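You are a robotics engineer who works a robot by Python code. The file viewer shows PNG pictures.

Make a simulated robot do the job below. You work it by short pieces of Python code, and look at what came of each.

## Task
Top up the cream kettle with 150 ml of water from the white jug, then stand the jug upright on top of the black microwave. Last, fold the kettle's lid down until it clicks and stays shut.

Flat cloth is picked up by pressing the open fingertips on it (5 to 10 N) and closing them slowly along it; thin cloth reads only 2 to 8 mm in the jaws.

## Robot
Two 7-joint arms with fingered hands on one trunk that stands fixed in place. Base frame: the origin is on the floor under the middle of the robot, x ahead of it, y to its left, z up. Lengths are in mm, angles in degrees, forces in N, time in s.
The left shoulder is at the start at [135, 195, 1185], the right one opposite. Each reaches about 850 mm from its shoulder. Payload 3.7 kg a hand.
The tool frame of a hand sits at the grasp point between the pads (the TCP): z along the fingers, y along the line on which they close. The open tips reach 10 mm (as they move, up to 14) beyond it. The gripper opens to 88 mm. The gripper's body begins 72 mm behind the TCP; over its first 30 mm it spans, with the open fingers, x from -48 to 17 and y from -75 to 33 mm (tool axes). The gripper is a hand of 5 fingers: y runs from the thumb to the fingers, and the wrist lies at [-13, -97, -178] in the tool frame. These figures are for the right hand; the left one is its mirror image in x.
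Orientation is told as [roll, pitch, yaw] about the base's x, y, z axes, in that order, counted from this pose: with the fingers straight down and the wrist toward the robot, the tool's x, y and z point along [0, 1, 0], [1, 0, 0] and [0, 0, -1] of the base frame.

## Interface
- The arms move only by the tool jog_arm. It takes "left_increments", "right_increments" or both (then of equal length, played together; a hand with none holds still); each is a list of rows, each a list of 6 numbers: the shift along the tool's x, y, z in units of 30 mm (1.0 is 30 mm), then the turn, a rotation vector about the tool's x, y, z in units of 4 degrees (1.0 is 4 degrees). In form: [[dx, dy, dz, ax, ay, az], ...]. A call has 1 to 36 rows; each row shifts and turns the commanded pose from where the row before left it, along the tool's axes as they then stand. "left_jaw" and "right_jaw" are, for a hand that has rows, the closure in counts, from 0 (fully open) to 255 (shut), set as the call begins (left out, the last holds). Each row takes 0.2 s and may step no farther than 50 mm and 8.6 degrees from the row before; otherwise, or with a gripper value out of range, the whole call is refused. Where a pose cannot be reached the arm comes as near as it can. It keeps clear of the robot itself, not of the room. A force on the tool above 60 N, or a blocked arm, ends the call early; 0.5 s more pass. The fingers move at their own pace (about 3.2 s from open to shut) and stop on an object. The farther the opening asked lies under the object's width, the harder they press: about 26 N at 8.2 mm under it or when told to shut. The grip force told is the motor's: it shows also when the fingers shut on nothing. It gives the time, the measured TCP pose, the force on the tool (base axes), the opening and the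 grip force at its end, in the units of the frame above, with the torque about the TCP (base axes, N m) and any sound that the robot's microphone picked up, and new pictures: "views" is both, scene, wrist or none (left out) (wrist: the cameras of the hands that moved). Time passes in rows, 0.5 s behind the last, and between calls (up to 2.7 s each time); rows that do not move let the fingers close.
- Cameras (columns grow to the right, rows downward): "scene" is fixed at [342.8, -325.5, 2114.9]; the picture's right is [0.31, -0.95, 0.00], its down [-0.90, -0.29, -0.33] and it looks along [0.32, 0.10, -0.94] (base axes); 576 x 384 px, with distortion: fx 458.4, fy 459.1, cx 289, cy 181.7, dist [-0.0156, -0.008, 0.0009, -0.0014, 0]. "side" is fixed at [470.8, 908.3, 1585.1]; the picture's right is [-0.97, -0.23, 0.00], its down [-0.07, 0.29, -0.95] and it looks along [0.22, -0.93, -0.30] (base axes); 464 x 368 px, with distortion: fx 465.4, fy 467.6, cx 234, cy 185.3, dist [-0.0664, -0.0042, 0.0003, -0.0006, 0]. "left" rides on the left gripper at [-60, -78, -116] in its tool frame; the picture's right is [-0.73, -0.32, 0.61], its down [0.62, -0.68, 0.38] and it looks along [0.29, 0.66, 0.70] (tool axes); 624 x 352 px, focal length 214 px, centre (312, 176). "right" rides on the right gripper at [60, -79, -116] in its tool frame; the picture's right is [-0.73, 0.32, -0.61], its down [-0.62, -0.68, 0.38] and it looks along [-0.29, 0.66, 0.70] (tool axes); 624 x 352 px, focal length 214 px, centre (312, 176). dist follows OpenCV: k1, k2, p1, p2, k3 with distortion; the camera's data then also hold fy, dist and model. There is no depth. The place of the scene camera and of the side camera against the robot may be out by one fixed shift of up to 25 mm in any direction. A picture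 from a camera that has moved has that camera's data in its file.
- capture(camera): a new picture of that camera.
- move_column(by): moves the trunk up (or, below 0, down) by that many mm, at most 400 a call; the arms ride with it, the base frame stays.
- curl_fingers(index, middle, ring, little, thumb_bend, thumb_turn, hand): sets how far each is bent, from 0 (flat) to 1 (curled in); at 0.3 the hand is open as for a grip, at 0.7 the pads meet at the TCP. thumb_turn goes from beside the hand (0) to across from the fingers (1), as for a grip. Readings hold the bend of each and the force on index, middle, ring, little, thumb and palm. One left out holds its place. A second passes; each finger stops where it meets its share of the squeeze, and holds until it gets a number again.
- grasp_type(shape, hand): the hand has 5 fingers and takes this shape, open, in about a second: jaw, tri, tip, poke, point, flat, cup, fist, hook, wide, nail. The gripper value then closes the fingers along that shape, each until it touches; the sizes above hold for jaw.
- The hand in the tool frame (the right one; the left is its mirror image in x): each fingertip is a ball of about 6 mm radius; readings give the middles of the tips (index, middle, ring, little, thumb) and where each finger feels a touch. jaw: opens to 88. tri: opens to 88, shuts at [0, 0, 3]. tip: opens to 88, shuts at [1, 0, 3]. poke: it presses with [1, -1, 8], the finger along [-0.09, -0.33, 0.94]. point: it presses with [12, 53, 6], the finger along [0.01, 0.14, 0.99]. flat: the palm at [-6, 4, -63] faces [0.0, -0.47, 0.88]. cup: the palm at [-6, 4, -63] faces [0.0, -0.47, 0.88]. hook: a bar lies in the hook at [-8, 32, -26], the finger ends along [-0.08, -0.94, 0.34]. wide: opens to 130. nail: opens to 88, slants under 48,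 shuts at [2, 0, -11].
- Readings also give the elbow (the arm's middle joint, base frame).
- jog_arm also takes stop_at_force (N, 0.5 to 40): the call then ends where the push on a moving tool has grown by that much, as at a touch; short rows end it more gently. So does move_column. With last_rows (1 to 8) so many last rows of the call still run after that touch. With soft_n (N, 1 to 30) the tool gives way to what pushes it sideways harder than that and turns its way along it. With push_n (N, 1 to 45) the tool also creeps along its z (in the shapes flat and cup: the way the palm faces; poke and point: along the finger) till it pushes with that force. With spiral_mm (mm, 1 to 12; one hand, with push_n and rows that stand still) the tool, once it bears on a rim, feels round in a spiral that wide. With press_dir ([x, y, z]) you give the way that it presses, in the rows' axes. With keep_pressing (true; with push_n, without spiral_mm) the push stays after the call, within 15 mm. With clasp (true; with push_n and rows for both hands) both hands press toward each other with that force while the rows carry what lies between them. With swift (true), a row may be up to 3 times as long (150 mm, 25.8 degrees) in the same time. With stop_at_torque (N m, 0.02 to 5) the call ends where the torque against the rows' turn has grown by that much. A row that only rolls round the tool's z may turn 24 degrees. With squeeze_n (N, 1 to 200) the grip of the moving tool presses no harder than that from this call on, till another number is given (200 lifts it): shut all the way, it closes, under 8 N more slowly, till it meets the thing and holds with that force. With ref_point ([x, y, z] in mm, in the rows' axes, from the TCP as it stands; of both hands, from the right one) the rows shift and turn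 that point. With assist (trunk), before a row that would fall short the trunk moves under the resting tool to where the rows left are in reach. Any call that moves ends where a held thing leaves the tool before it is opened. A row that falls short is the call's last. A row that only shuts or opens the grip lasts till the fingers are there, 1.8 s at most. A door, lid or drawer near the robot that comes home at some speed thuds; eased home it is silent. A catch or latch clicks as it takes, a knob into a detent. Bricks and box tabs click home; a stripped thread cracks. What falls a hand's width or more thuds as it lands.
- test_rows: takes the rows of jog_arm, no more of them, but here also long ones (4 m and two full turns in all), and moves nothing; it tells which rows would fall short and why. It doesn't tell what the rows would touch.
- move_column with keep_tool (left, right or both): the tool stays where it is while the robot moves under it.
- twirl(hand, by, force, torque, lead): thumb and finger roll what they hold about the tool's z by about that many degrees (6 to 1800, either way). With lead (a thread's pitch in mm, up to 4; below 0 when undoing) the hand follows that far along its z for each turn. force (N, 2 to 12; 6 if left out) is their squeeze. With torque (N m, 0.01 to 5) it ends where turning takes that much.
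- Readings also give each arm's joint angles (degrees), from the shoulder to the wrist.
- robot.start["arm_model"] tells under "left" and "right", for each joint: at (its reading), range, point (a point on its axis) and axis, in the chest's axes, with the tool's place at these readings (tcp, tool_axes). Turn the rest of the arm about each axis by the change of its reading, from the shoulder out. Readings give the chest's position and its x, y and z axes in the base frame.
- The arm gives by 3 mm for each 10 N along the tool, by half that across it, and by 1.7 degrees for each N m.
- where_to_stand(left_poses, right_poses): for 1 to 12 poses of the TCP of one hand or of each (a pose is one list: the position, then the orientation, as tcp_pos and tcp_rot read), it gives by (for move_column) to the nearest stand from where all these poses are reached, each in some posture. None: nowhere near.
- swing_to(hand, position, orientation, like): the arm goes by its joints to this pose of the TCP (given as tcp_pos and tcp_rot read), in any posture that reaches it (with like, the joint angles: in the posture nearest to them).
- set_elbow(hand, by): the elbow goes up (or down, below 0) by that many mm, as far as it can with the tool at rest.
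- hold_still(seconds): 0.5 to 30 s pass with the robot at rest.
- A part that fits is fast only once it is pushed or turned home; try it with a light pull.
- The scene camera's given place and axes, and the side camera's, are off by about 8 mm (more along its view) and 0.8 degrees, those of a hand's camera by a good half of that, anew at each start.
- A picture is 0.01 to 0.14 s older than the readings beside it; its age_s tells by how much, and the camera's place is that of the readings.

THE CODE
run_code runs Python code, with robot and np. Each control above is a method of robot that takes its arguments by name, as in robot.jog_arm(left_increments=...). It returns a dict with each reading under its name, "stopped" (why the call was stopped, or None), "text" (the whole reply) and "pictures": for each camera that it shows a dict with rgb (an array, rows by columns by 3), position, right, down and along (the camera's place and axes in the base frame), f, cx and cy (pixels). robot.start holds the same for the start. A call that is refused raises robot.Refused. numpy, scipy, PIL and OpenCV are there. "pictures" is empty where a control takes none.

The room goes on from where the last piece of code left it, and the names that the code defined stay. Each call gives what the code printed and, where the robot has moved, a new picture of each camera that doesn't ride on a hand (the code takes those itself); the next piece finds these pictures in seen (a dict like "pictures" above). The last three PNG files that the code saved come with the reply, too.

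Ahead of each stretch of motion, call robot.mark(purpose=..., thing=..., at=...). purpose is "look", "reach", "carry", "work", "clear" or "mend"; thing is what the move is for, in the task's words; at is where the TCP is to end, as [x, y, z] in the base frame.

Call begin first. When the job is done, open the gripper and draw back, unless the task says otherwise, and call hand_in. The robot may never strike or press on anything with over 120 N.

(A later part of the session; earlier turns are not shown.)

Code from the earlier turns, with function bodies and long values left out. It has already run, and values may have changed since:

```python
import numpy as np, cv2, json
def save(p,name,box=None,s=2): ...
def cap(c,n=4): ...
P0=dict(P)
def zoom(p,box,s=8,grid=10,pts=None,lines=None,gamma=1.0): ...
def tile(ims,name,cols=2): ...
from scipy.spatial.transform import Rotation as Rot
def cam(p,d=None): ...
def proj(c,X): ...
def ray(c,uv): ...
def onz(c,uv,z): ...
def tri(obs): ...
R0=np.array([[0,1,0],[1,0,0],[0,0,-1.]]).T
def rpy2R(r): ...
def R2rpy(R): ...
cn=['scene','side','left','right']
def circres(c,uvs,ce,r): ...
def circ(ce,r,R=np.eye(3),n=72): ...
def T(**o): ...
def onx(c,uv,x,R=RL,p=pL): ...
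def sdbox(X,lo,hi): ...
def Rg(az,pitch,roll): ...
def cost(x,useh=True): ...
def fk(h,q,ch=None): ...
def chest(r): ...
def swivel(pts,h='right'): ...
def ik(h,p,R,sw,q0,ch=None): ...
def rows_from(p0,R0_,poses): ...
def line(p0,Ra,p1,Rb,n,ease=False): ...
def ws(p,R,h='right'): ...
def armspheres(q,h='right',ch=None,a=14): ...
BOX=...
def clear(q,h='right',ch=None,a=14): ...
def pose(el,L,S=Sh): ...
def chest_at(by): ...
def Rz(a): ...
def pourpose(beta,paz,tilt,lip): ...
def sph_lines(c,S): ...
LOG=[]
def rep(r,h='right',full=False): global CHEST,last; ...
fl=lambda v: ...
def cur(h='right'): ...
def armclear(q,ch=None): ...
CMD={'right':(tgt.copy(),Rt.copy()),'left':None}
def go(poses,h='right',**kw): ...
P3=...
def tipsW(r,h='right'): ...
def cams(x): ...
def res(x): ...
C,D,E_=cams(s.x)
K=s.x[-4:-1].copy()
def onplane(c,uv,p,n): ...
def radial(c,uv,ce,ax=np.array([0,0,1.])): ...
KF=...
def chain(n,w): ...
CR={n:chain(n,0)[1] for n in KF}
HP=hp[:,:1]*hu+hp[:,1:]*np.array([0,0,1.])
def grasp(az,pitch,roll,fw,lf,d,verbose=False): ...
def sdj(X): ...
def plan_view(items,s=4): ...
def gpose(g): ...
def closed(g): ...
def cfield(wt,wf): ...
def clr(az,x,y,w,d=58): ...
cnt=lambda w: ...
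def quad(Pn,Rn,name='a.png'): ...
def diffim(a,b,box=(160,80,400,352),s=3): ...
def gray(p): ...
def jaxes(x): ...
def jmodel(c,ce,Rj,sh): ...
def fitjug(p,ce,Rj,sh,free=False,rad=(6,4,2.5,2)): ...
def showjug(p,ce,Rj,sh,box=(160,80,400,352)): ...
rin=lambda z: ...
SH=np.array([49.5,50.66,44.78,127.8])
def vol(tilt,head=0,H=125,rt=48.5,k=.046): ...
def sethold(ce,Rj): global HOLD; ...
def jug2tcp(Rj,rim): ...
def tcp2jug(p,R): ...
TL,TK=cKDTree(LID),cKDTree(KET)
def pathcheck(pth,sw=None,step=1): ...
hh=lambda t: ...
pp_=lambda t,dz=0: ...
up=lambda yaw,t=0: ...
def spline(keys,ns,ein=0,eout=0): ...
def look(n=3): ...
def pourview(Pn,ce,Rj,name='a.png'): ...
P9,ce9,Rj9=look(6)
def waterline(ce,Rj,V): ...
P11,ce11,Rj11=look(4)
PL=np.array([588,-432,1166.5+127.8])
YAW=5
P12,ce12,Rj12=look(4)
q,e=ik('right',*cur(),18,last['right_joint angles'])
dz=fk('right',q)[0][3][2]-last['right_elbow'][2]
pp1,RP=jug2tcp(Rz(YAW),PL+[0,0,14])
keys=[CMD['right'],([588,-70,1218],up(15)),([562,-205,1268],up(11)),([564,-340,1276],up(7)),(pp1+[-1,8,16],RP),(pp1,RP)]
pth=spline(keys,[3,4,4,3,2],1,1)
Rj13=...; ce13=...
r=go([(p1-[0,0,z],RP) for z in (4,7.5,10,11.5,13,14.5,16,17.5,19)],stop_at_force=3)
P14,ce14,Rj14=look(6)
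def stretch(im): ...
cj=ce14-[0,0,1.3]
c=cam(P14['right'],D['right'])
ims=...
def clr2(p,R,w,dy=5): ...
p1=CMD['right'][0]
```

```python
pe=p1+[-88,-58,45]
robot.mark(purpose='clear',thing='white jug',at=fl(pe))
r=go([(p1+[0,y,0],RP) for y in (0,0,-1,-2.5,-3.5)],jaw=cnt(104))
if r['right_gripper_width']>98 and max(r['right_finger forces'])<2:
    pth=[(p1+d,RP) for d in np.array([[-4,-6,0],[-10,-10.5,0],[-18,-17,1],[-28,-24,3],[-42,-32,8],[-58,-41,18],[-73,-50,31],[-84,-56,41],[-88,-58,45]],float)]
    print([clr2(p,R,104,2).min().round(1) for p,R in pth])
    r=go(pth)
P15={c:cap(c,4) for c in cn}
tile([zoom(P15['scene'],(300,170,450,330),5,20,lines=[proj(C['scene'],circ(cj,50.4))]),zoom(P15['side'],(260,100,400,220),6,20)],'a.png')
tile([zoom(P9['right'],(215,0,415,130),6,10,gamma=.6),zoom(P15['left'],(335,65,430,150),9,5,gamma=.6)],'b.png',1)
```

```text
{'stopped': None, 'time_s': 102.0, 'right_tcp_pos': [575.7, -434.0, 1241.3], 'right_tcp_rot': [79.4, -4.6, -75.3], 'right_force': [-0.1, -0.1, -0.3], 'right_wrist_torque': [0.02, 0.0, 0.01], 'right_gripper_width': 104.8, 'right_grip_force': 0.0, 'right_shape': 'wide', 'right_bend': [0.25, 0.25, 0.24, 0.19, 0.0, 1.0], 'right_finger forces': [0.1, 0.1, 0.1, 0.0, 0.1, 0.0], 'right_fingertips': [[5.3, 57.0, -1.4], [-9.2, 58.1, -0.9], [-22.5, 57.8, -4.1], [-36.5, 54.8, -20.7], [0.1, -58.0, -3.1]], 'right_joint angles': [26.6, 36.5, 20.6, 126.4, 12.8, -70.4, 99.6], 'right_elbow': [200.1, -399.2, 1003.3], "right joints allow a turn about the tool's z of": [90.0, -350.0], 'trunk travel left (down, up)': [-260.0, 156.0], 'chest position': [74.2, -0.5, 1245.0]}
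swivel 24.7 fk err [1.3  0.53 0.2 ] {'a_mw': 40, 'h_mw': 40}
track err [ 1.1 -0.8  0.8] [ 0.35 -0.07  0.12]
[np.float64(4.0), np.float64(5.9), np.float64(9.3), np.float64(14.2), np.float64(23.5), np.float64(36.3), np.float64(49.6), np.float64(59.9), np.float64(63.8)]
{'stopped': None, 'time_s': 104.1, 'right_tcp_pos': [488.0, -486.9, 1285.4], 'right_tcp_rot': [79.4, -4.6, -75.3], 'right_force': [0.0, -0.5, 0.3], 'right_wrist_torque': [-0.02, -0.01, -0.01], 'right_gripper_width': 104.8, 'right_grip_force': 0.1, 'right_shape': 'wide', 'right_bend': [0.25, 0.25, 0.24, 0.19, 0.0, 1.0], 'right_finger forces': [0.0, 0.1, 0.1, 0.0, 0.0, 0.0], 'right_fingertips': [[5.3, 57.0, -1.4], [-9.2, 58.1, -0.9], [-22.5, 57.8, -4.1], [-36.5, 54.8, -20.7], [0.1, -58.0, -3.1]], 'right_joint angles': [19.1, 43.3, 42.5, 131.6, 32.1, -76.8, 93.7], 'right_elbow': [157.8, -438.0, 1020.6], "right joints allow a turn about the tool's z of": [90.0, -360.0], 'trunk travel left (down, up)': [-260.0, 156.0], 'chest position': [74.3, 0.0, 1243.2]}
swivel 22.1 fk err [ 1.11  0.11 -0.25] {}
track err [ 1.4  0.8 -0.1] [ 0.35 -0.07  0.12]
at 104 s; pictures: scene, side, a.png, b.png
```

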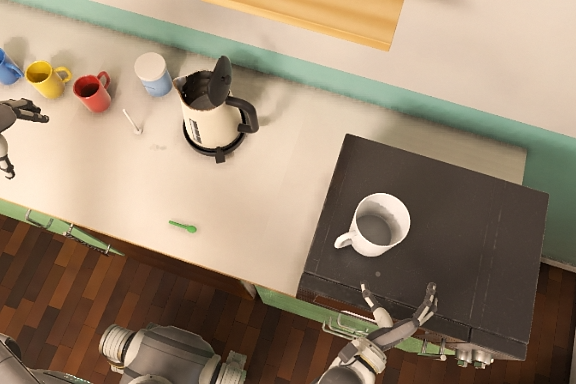

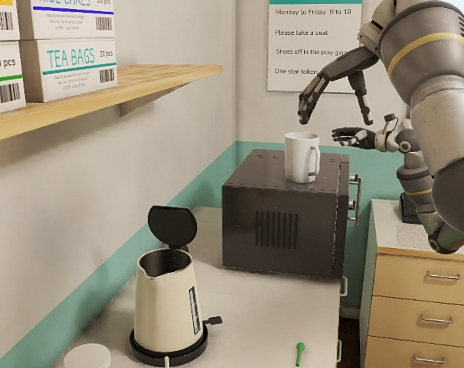

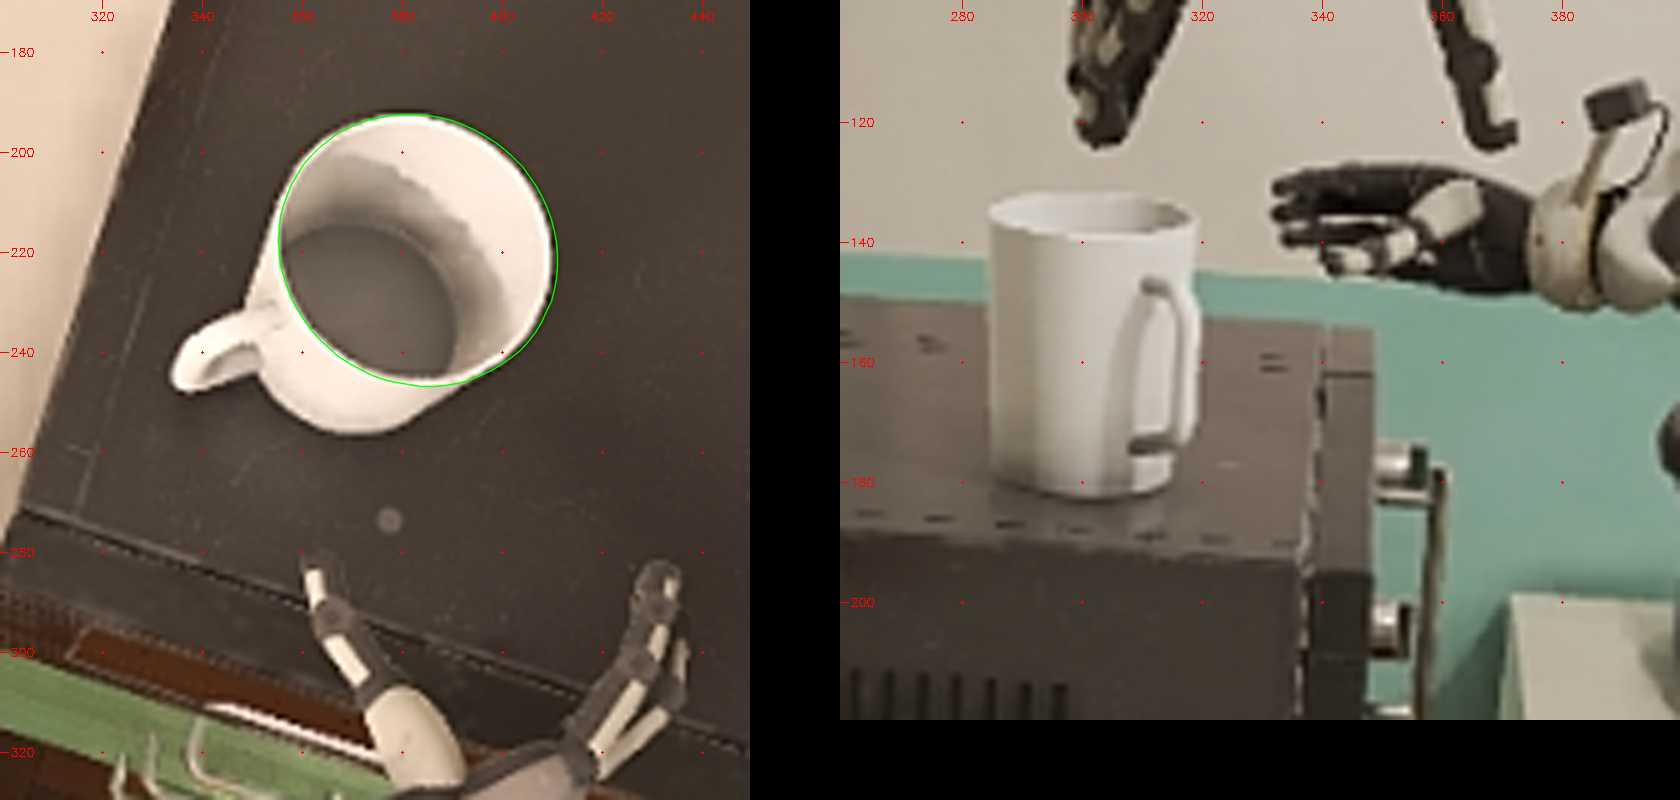

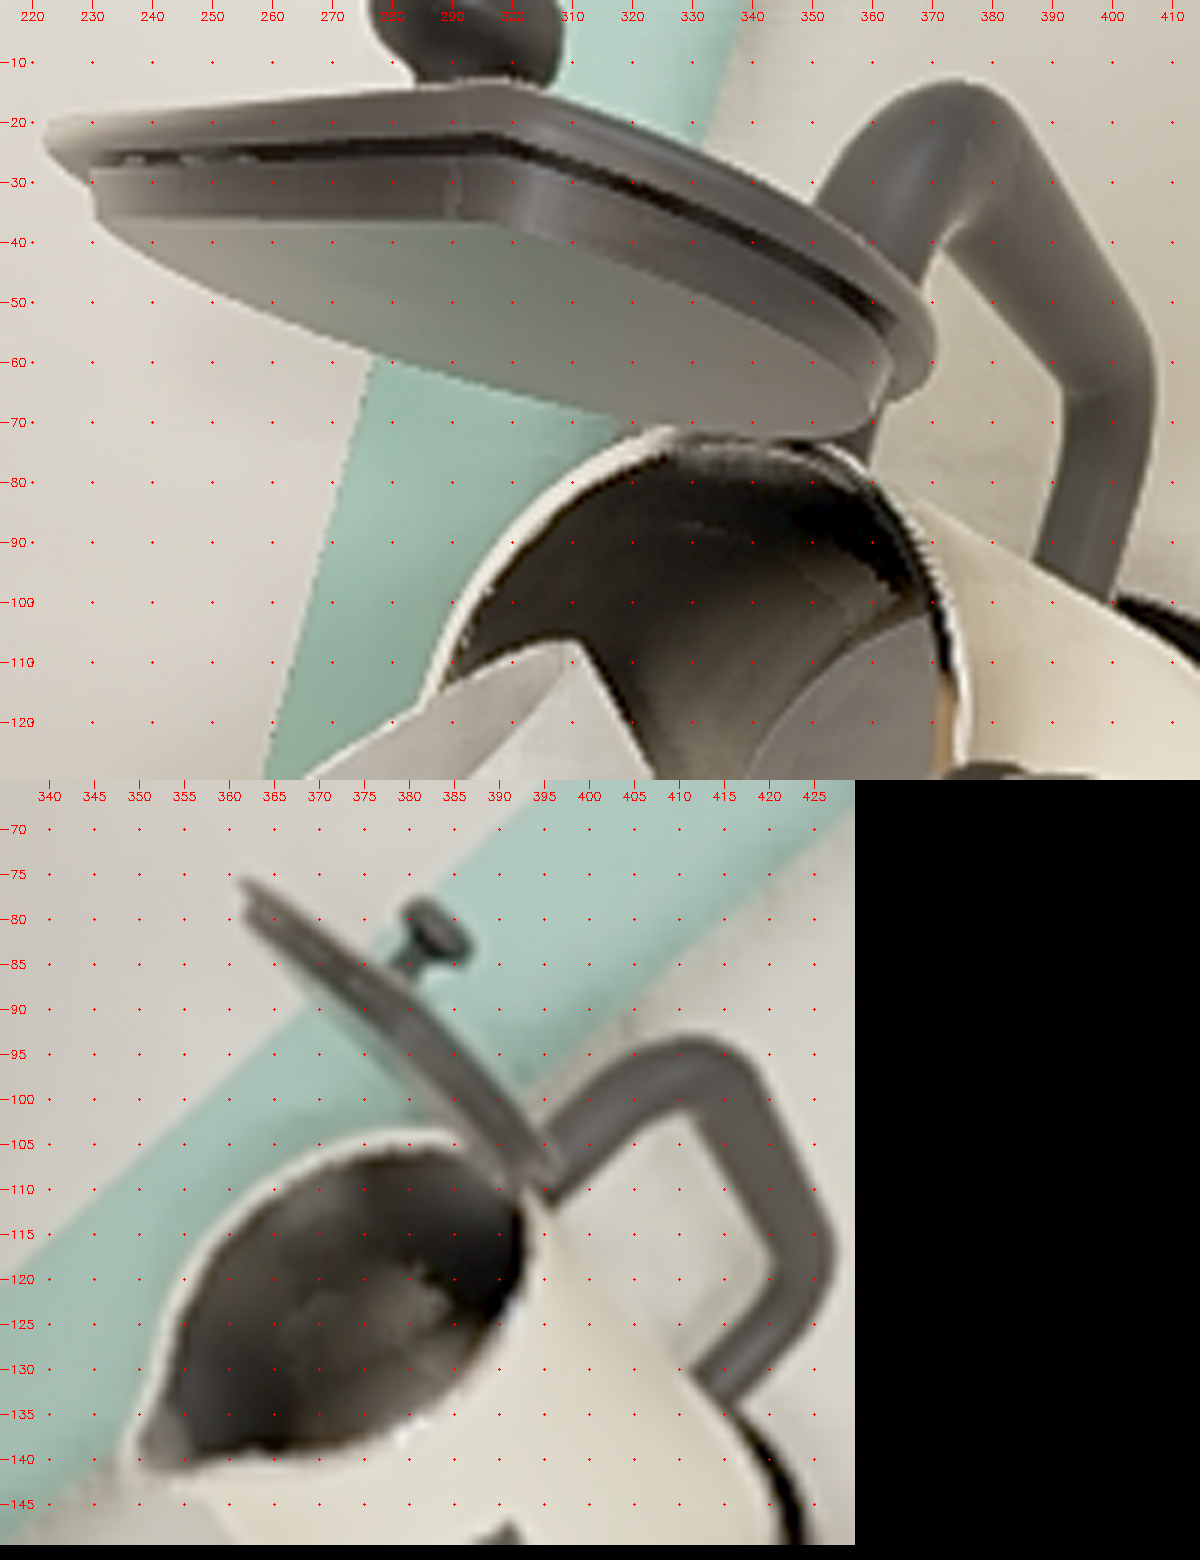

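```python
C['r9']=cam(P9['right'],D['right']);C['l15']=cam(P15['left'],D['left']);C['r11']=cam(P11['right'],D['right'])
T(scene=(222,55.5),side=(152.3,205.3),left=(351,58.7),right=(210.5,41.5),r9=(223,22),l15=(361,75.5),r3=(99,323))
T(side=(187.3,207.3),right=(184.5,51.5),r9=(298,17))
print('knob');T(scene=(226,79.5),left=(374.5,63.5),right=(205.5,62.5),l15=(383,81.5),r3=(128,327.5),r9=(292.5,4))
def lidpts(ang,hg,loc):
    a=np.radians(ang);loc=np.array(loc,float)
    return hg+(np.c_[loc[:,0],loc[:,1]*np.cos(a)-loc[:,2]*np.sin(a),loc[:,1]*np.sin(a)+loc[:,2]*np.cos(a)])@Rz(KY).T
KY=0
def lidlines(ang,hg):
    c0=K[1]+1-hg[1];L=[]
    for r_,z in((59,K[2]+1-hg[2]),(57,K[2]+5-hg[2])):
        o=circ([0,c0,z],r_);o[:,1]=np.minimum(o[:,1],c0+41);L.append(lidpts(ang,hg,o))
    L.append(lidpts(ang,hg,circ([0,c0+10,K[2]+24-hg[2]],10)))
    return L
HG=np.array([831,-19,1112.])
ims=[zoom(p,box,sc,0,gamma=.6,lines=[proj(c,l) for l in lidlines(80,HG)]) for p,c,box,sc in[(P9['right'],C['r9'],(215,0,415,130),4),(P15['left'],C['l15'],(345,65,430,135),9),(P15['scene'],C['scene'],(180,48,260,118),9),(P15['side'],C['side'],(130,198,215,268),9)]]
tile(ims,'a.png')
tile([zoom(P3['right'],(70,305,190,352),9,0,gamma=.6,lines=[proj(C['r3'],l) for l in lidlines(80,HG)]),zoom(P0['right'],(160,30,240,100),9,0,gamma=.6,lines=[proj(C['right'],l) for l in lidlines(80,HG)])],'b.png',1)
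```

```text
[ 872.95   -4.38 1215.44] [('scene', array([ 0.35, -0.33])), ('side', array([0.33, 0.43])), ('left', array([-0.49, -0.29])), ('right', array([ 0.14, -0.33])), ('r9', array([-0.79, -0.32])), ('l15', array([0.75, 1.09])), ('r3', array([-0.4 , -0.67]))]
[ 787.94   -2.63 1217.55] [('side', array([1.22, 1.01])), ('right', array([ 1.23, -1.03])), ('r9', array([-0.27,  1.44]))]
knob
[ 829.26  -29.44 1191.94] [('scene', array([1.17, 0.21])), ('left', array([-0.8 ,  0.66])), ('right', array([ 0.16, -0.17])), ('l15', array([0.54, 1.13])), ('r3', array([-1.68,  0.18])), ('r9', array([-0.88, -2.05]))]
at 104 s; pictures: a.png, b.png
```

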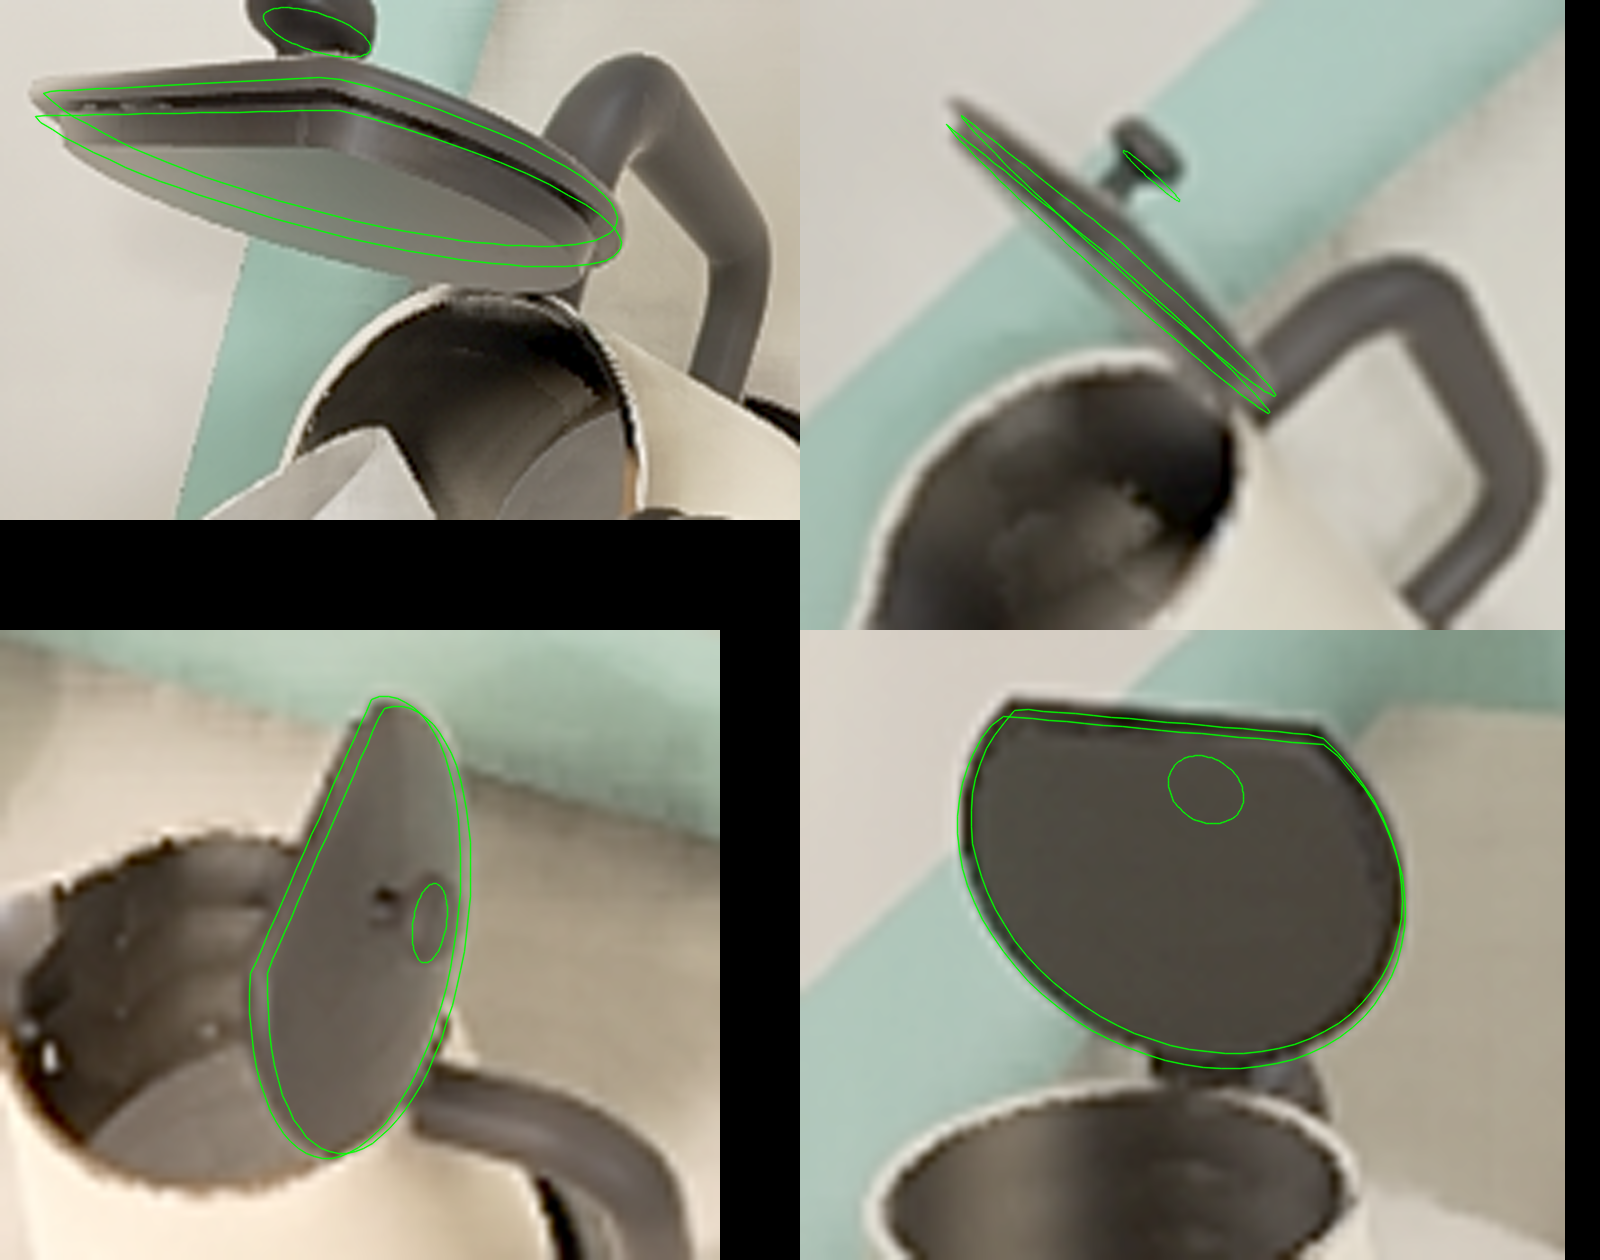

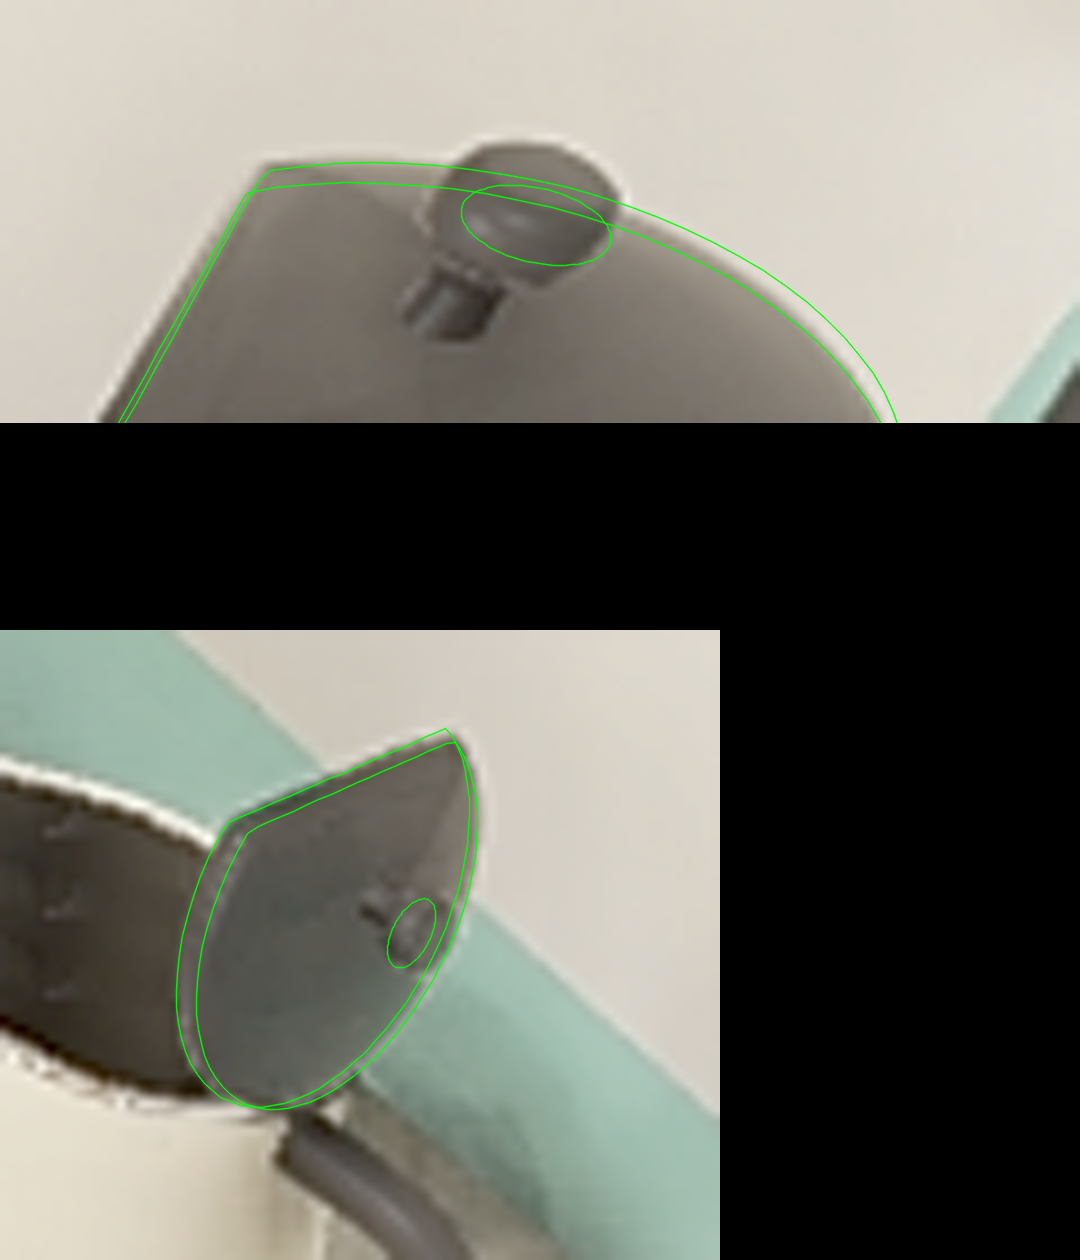

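```python
CMD['left']=cur('left');print(CMD['left'][0],last['left_joint angles'])
RLd=Rz(-12)@Rot.from_euler('y',-24,degrees=True).as_matrix()@R0
mir=np.array([-1,1,1]);LP=np.concatenate([chain(n,88)[0] for n in KF])*mir;LR=np.concatenate([CR[n] for n in KF]);LN=sum([[n+str(i) for i in range(len(CR[n]))] for n in KF],[])
ring=np.array(last['left_fingertips'][2]);HG=np.array([831,-19.5,1112.])
def lidpose(th,gap=0,verbose=False):
    a=np.radians(th);u=np.array([0,np.cos(a),np.sin(a)]);n=np.array([0,-np.sin(a),np.cos(a)])
    rho=np.interp(th,[0,30,80],[92,86,78])
    p=HG+[-27,0,0]+rho*u-RLd@ring;X=LP@RLd.T+p-HG
    on=(X@u<107)&(np.hypot(X[:,0],X@u-63)<62)
    d=np.where(on,X@n-LR-5,99);p=p+n*(gap-d.min())
    if verbose:
        X=LP@RLd.T+p;kn=HG+77*u+22*n
        print(th,p.round(),LN[d.argmin()],'knob',int((np.linalg.norm(X-kn,axis=1)-LR-12).min()),'body',int((TK.query(X)[0]-LR).min()))
    return p,RLd
for th in (80,70,60,45,30,15,5,0):lidpose(th,0,True)
ps=lidpose(80,14)[0]
keys=[CMD['left'],([640,40,1350],Rz(-7)@Rot.from_euler('y',-15,degrees=True).as_matrix()@R0),(ps+[-42,8,55],RLd),(ps,RLd)]
app=spline(keys,[6,5,3],2,2)
arc=[lidpose(80,6)]+[lidpose(t) for t in np.linspace(80,10,15)]
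q=np.array(last['left_joint angles']);sw=swivel(fk('left',q)[0],'left');print(sw)
BOX.pop('lefthand')
for p,R in (app+arc)[::2]:
    q,e=ik('left',p,R,sw,q);X=LP@R.T+p
    print(p.round(),q.round(),round(e),'lid',int((TL.query(X)[0]-LR).min()),{k:v for k,v in clear(q,'left',a=88).items() if v<120})
rows=np.array(rows_from(*CMD['left'],app+arc));print(len(rows),np.linalg.norm(rows[:,:3],axis=1).max()*30)
print(robot.test_rows(left_increments=rows_from(*CMD['left'],app+arc+[lidpose(0,-5)]))['text'])
```

```text
[ 482.7  140.4 1449.5] [133.4, 35.7, -63.9, 92.2, 89.4, -114.9, 56.1]
80 [ 754.  -44. 1173.] little16 knob 9 body 78
70 [ 754.  -24. 1173.] little18 knob 9 body 75
60 [ 754.   -6. 1170.] little25 knob 9 body 71
45 [ 754.   19. 1159.] little25 knob 11 body 61
30 [ 754.   37. 1144.] ring25 knob 11 body 49
15 [ 754.   51. 1125.] ring25 knob 11 body 35
5 [ 754.   58. 1112.] middle25 knob 11 body 23
0 [ 754.   60. 1105.] middle25 knob 11 body 17
75.45814049231883
[ 493.  135. 1445.] [ 132.   35.  -64.   92.   87. -114.   56.] 0 lid 355 {}
[ 544.  108. 1421.] [ 126.   32.  -63.   91.   78. -107.   53.] 0 lid 298 {}
[ 597.   74. 1388.] [119.  28. -64.  90.  68. -99.  51.] 0 lid 234 {}
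[ 640.   40. 1350.] [113.  24. -65.  89.  60. -91.  51.] 0 lid 174 {'h_shelf': 106}
[ 672.   -2. 1303.] [107.  21. -67.  89.  50. -84.  53.] 0 lid 116 {'h_shelf': 92}
[ 699.  -40. 1253.] [101.  17. -70.  86.  41. -76.  55.] 0 lid 68 {'h_shelf': 106}
[ 727.  -54. 1210.] [ 97.  14. -72.  80.  37. -70.  55.] 0 lid 35 {}
[ 750.  -58. 1181.] [ 95.  12. -74.  75.  35. -64.  55.] 0 lid 19 {}
[ 754.  -50. 1174.] [ 95.  13. -74.  74.  35. -63.  54.] 0 lid 9 {}
[ 754.  -34. 1173.] [ 94.  15. -74.  76.  36. -63.  54.] 0 lid -3 {}
[ 754.  -15. 1172.] [ 94.  18. -74.  78.  37. -62.  53.] 0 lid -1 {}
[ 754.    2. 1167.] [ 93.  21. -73.  80.  37. -61.  52.] 0 lid -1 {}
[ 754.   19. 1159.] [ 92.  23. -73.  82.  37. -60.  52.] 0 lid 1 {}
[ 754.   31. 1150.] [ 91.  25. -73.  83.  37. -59.  52.] 0 lid 15 {}
[ 754.   42. 1139.] [ 90.  27. -74.  84.  36. -58.  52.] 0 lid 27 {}
[ 754.   51. 1125.] [ 89.  28. -74.  84.  36. -57.  52.] 0 lid 38 {}
32 37.129241800796436
every row is in reach
left fingertips at the last pose, as now bent (base frame): [[798.0, 45.0, 1119.0], [803.0, 58.0, 1119.0], [804.0, 72.0, 1121.0], [799.0, 87.0, 1135.0], [711.0, 69.0, 1080.0]]
at 104 s; pictures: scene, side
```

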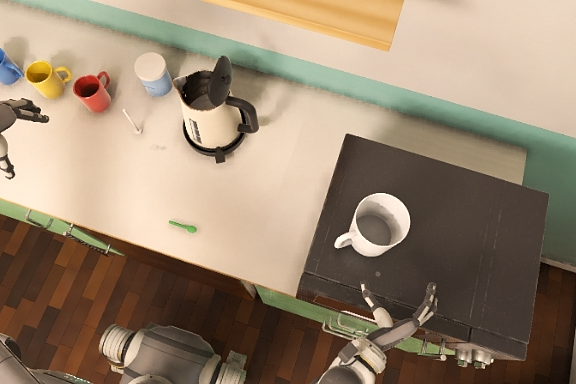

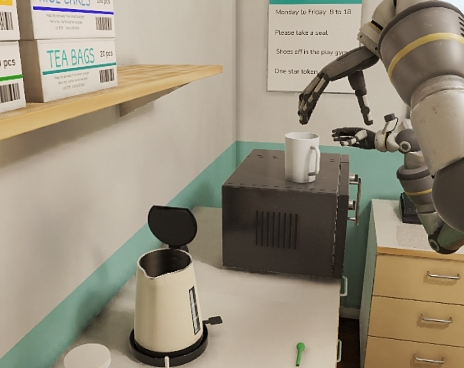

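```python
robot.mark(purpose='reach',thing="kettle's lid",at=fl(ps))
r=go(app,h='left')
P16={c:cap(c,3) for c in ['scene','side','left']}
def lidview(Pn,th,name='a.png'):
    c=cam(Pn['left'],D['left'])
    tile([zoom(Pn['left'],(200,60,480,300),3,20,gamma=.7),zoom(Pn['scene'],(160,35,280,155),7,20,gamma=.8),zoom(Pn['side'],(115,165,275,325),5,20,gamma=.7)],name)
lidview(P16,80)
```

```text
{'stopped': None, 'time_s': 107.8, 'left_tcp_pos': [755.1, -57.3, 1176.7], 'left_tcp_rot': [0.1, -24.1, -12.1], 'left_force': [0.1, -0.4, 1.2], 'left_wrist_torque': [-0.02, -0.01, -0.02], 'left_gripper_width': 87.7, 'left_grip_force': 0.0, 'left_shape': 'jaw', 'left_bend': [0.3, 0.3, 0.3, 0.3, 0.3, 0.97], 'left_finger forces': [0.0, 0.1, 0.0, 0.0, 0.0, 0.1], 'left_fingertips': [[-5.2, 49.6, 2.0], [9.2, 50.1, 3.3], [22.5, 50.3, -0.3], [35.3, 47.9, -16.5], [0.1, -49.7, 0.4]], 'left_joint angles': [103.9, 12.8, -88.3, 73.0, 43.1, -57.2, 62.6], 'left_elbow': [425.0, 241.3, 1274.8], "left joints allow a turn about the tool's z of": [80.0, -80.0], 'trunk travel left (down, up)': [-260.0, 156.0], 'chest position': [74.5, 0.0, 1242.8]}
swivel 90.7 fk err [ 0.56 -0.38 -1.32] {}
track err [0.61 0.5  1.68] [ 0.07 -0.12 -0.06]
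at 108 s; pictures: scene, side, a.png
```

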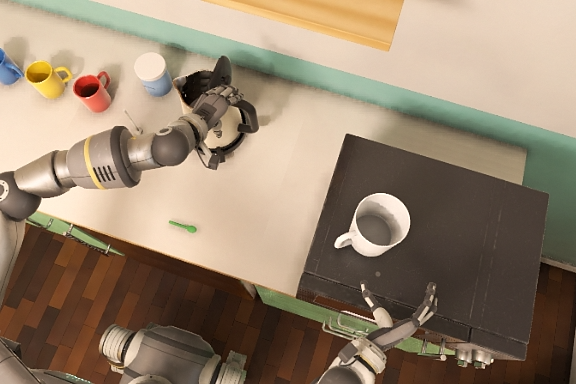

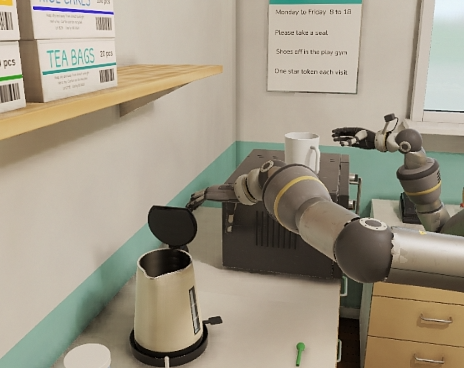

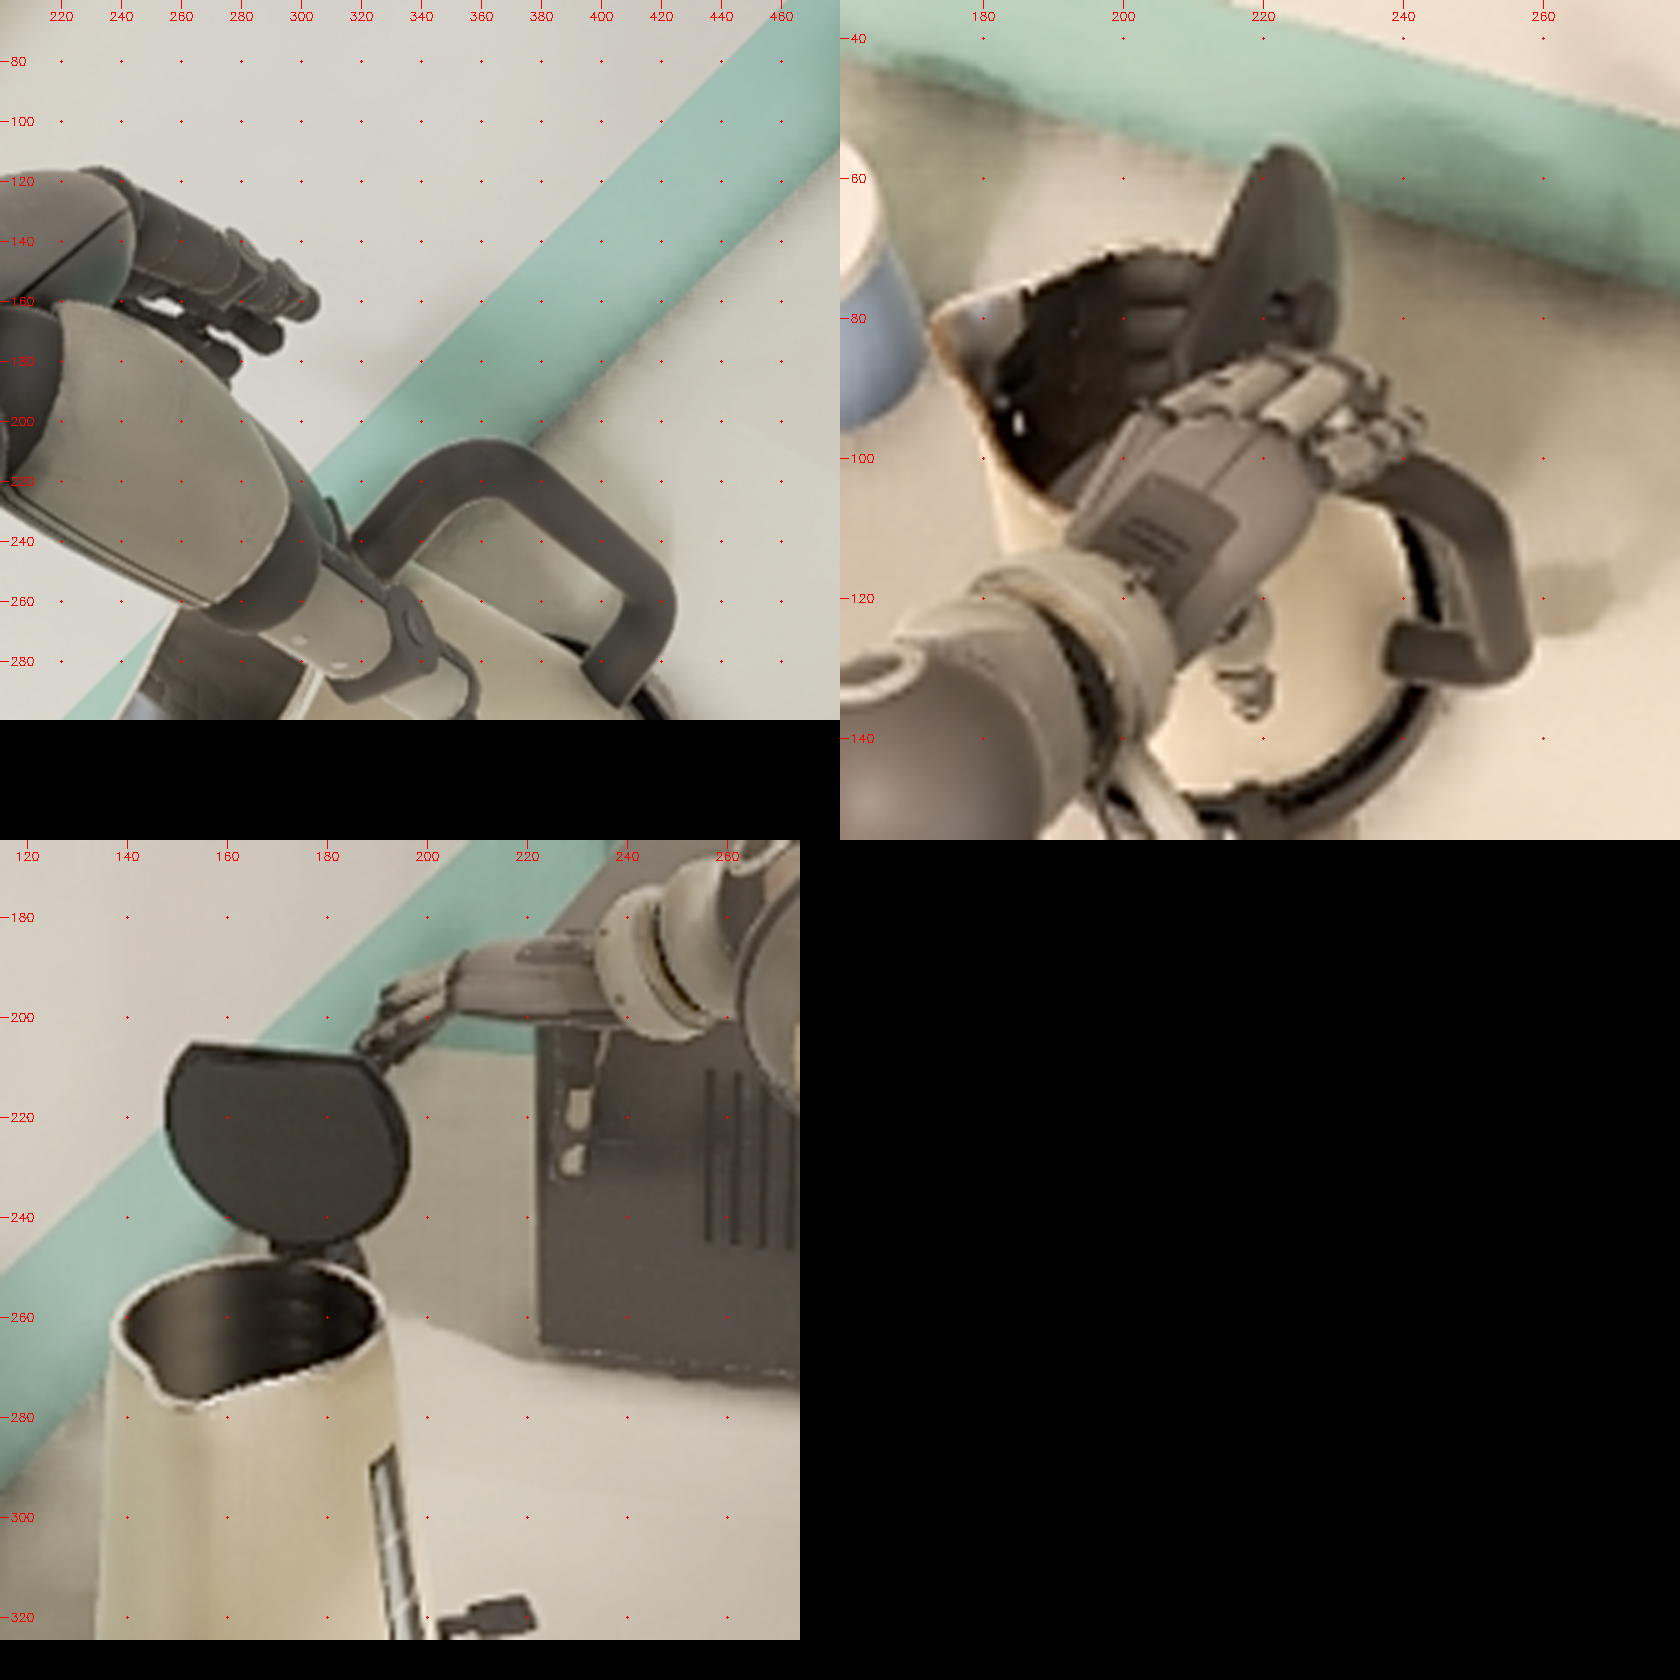

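```python
lp=lambda t,g=0:(lidpose(t,g)[0]+[2.5,0,0],RLd)
robot.mark(purpose='work',thing="fold the kettle's lid down until it clicks",at=fl(lp(0,-2)[0]))
r=go([lp(80,6)]+[lp(t) for t in np.linspace(80,10,15)],h='left',stop_at_force=5)
P17={c:cap(c,3) for c in ['scene','side','left']};lidview(P17,10)
```

```text
{'stopped': None, 'time_s': 113.6, 'left_tcp_pos': [758.7, 53.9, 1119.6], 'left_tcp_rot': [0.1, -24.1, -12.1], 'left_force': [0.4, 0.4, -0.2], 'left_wrist_torque': [-0.02, 0.02, -0.01], 'left_gripper_width': 87.7, 'left_grip_force': 0.0, 'left_shape': 'jaw', 'left_bend': [0.3, 0.3, 0.3, 0.3, 0.3, 0.97], 'left_finger forces': [0.0, 0.0, 0.0, 0.1, 0.1, 0.1], 'left_fingertips': [[-5.2, 49.6, 2.0], [9.2, 50.1, 3.3], [22.5, 50.3, -0.3], [35.3, 47.9, -16.5], [0.1, -49.7, 0.4]], 'left_joint angles': [98.2, 29.0, -90.0, 83.0, 39.5, -49.4, 61.7], 'left_elbow': [400.3, 330.0, 1244.1], "left joints allow a turn about the tool's z of": [30.0, -110.0], 'trunk travel left (down, up)': [-260.0, 156.0], 'chest position': [72.8, 0.4, 1245.2], 'heard': 'click'}
swivel 90.0 fk err [-0.73 -0.01  0.12] {}
track err [ 1.71 -0.71  1.13] [ 0.07 -0.12 -0.06]
at 114 s; pictures: scene, side, a.png
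```

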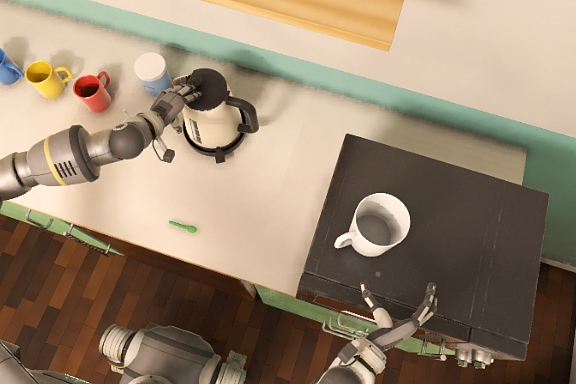

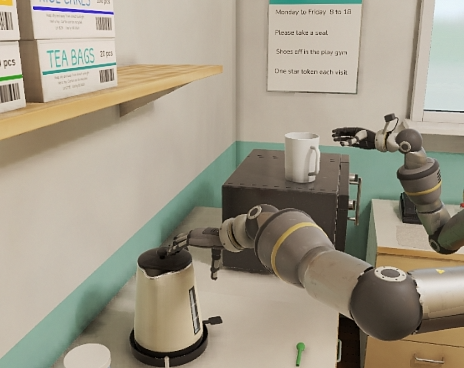

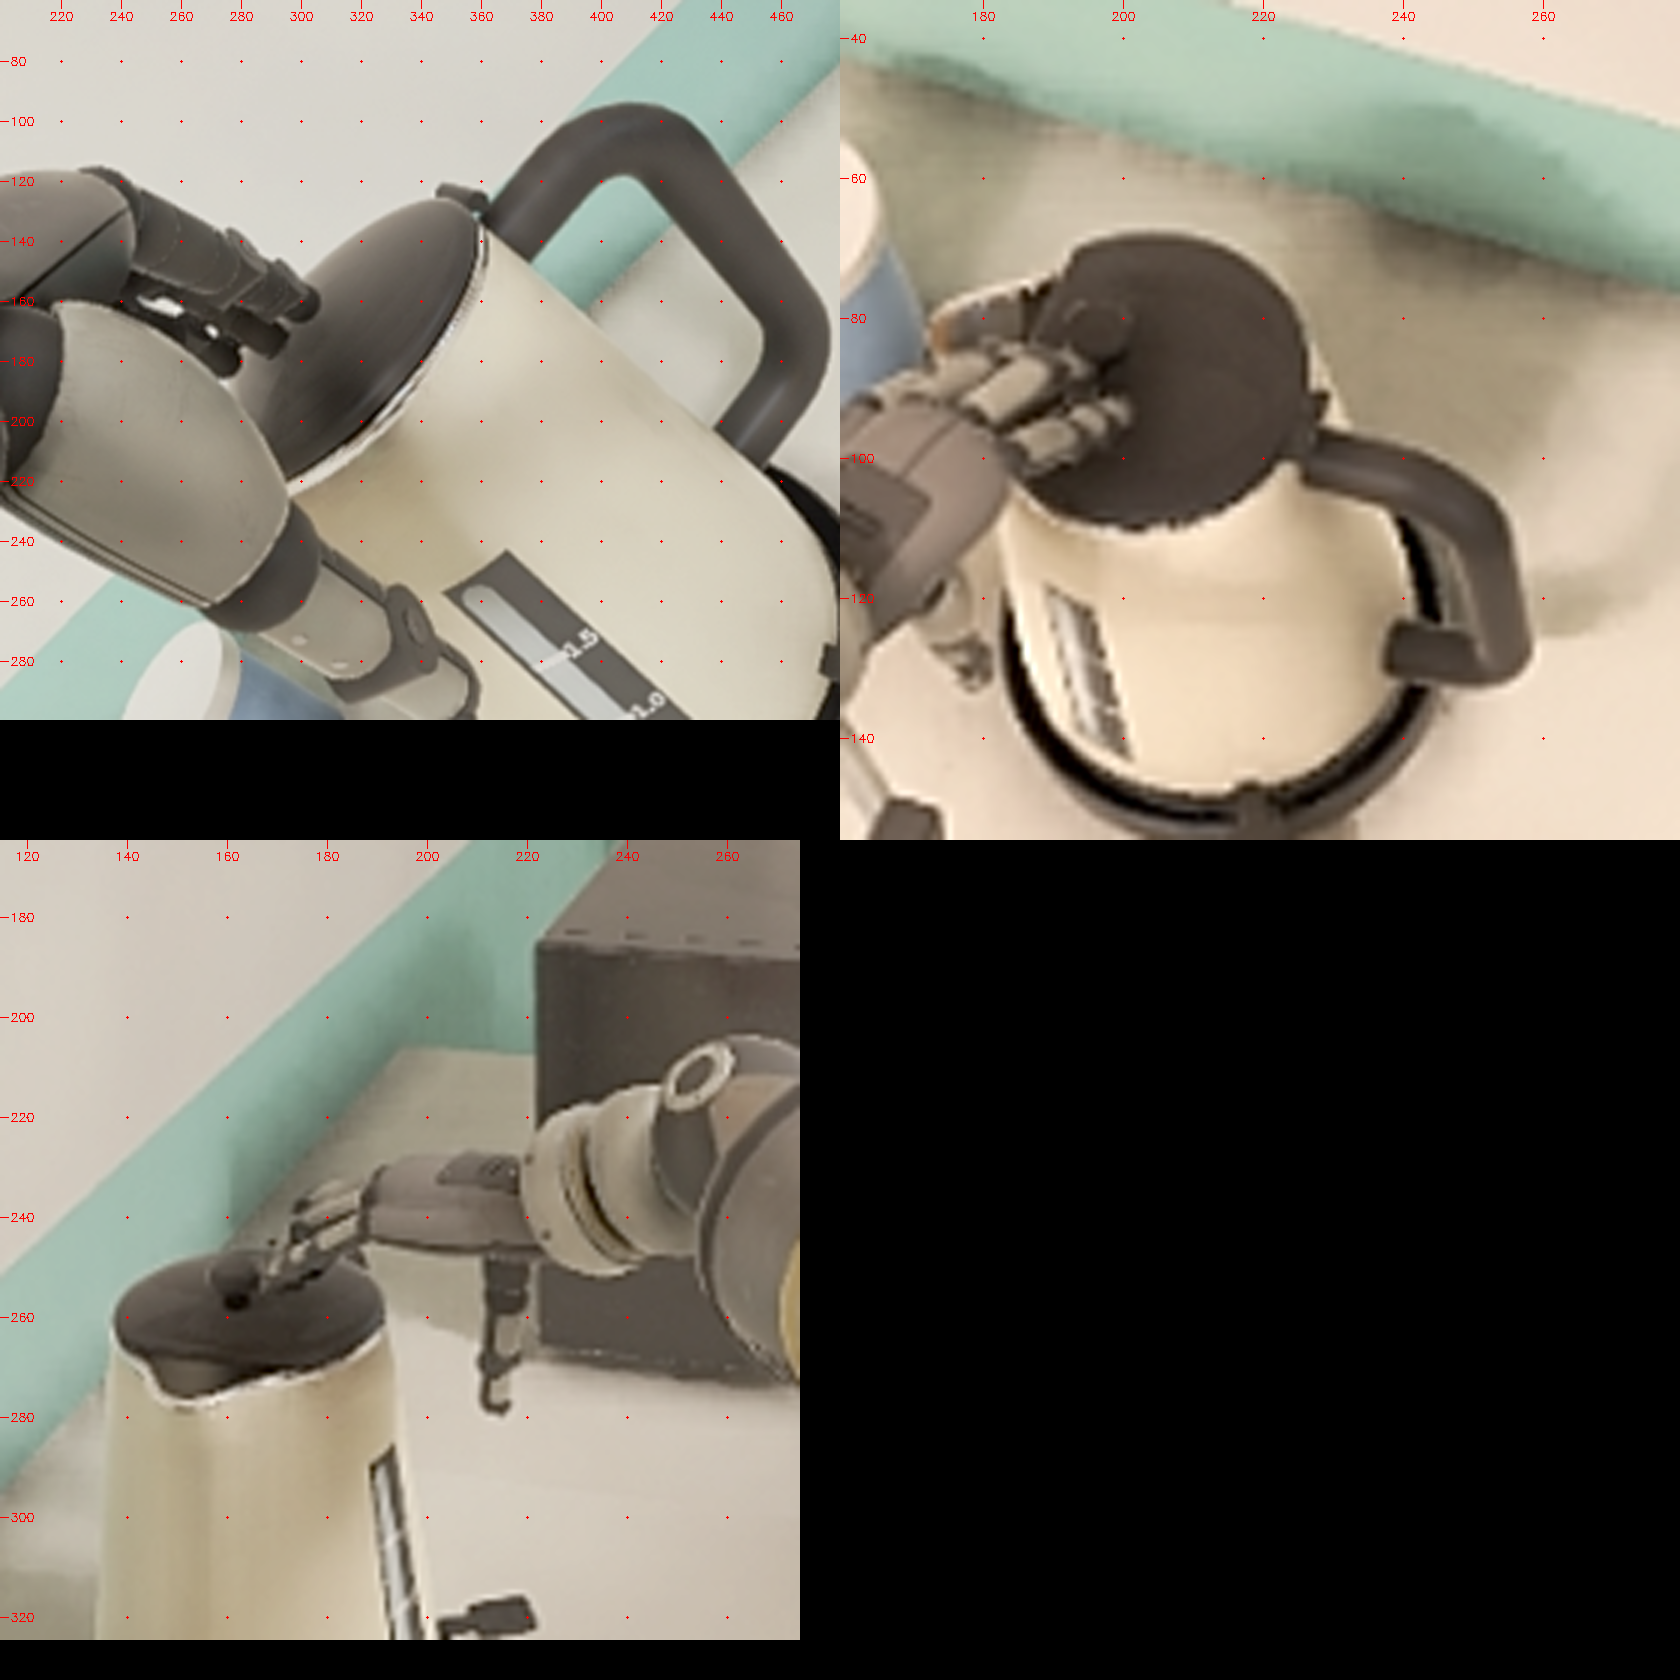

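```python
p1=CMD['left'][0];pe=np.array([590,130,1260.])
robot.mark(purpose='clear',thing="kettle's lid",at=fl(pe))
pth=spline([CMD['left'],(p1+[-40,12,50],RLd),(pe,RLd)],[3,5],1,2)
print(robot.test_rows(left_increments=rows_from(*CMD['left'],pth))['text'][:80])
r=go(pth,h='left')
P18={c:cap(c,4) for c in cn}
save(P18['scene'],'s.png',s=2.5)
tile([zoom(P18['left'],(230,60,520,340),3,0,gamma=.8),zoom(P18['side'],(115,230,245,368),6,0,gamma=.7),zoom(P17['left'],(335,230,495,352),5,10),diffim(P0['scene'],P18['scene'],(0,30,290,260),3)],'a.png')
print([ (l['time_s'],l['heard']) for l in LOG if 'heard' in l])
```

```text
every row is in reach
left fingertips at the last pose, as now bent (base frame)
{'stopped': None, 'time_s': 115.9, 'left_tcp_pos': [590.6, 130.5, 1257.4], 'left_tcp_rot': [0.1, -24.2, -12.0], 'left_force': [0.3, -0.5, -0.9], 'left_wrist_torque': [-0.03, 0.03, -0.03], 'left_gripper_width': 87.7, 'left_grip_force': 0.0, 'left_shape': 'jaw', 'left_bend': [0.3, 0.3, 0.3, 0.3, 0.3, 0.97], 'left_finger forces': [0.0, 0.0, 0.0, 0.1, 0.0, 0.1], 'left_fingertips': [[-5.2, 49.6, 2.0], [9.2, 50.1, 3.3], [22.5, 50.3, -0.3], [35.3, 47.9, -16.5], [0.1, -49.7, 0.4]], 'left_joint angles': [113.8, 53.7, -82.3, 120.5, 56.3, -69.2, 61.8], 'left_elbow': [305.6, 443.2, 1304.8], "left joints allow a turn about the tool's z of": [210.0, -120.0], 'trunk travel left (down, up)': [-260.0, 156.0], 'chest position': [73.2, 0.4, 1244.8]}
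swivel 86.6 fk err [0.37 0.95 0.48] {}
track err [ 0.6  0.5 -2.6] [ 0.05 -0.21  0.04]
[(113.6, 'click')]
at 116 s; pictures: scene, side, s.png, a.png
```

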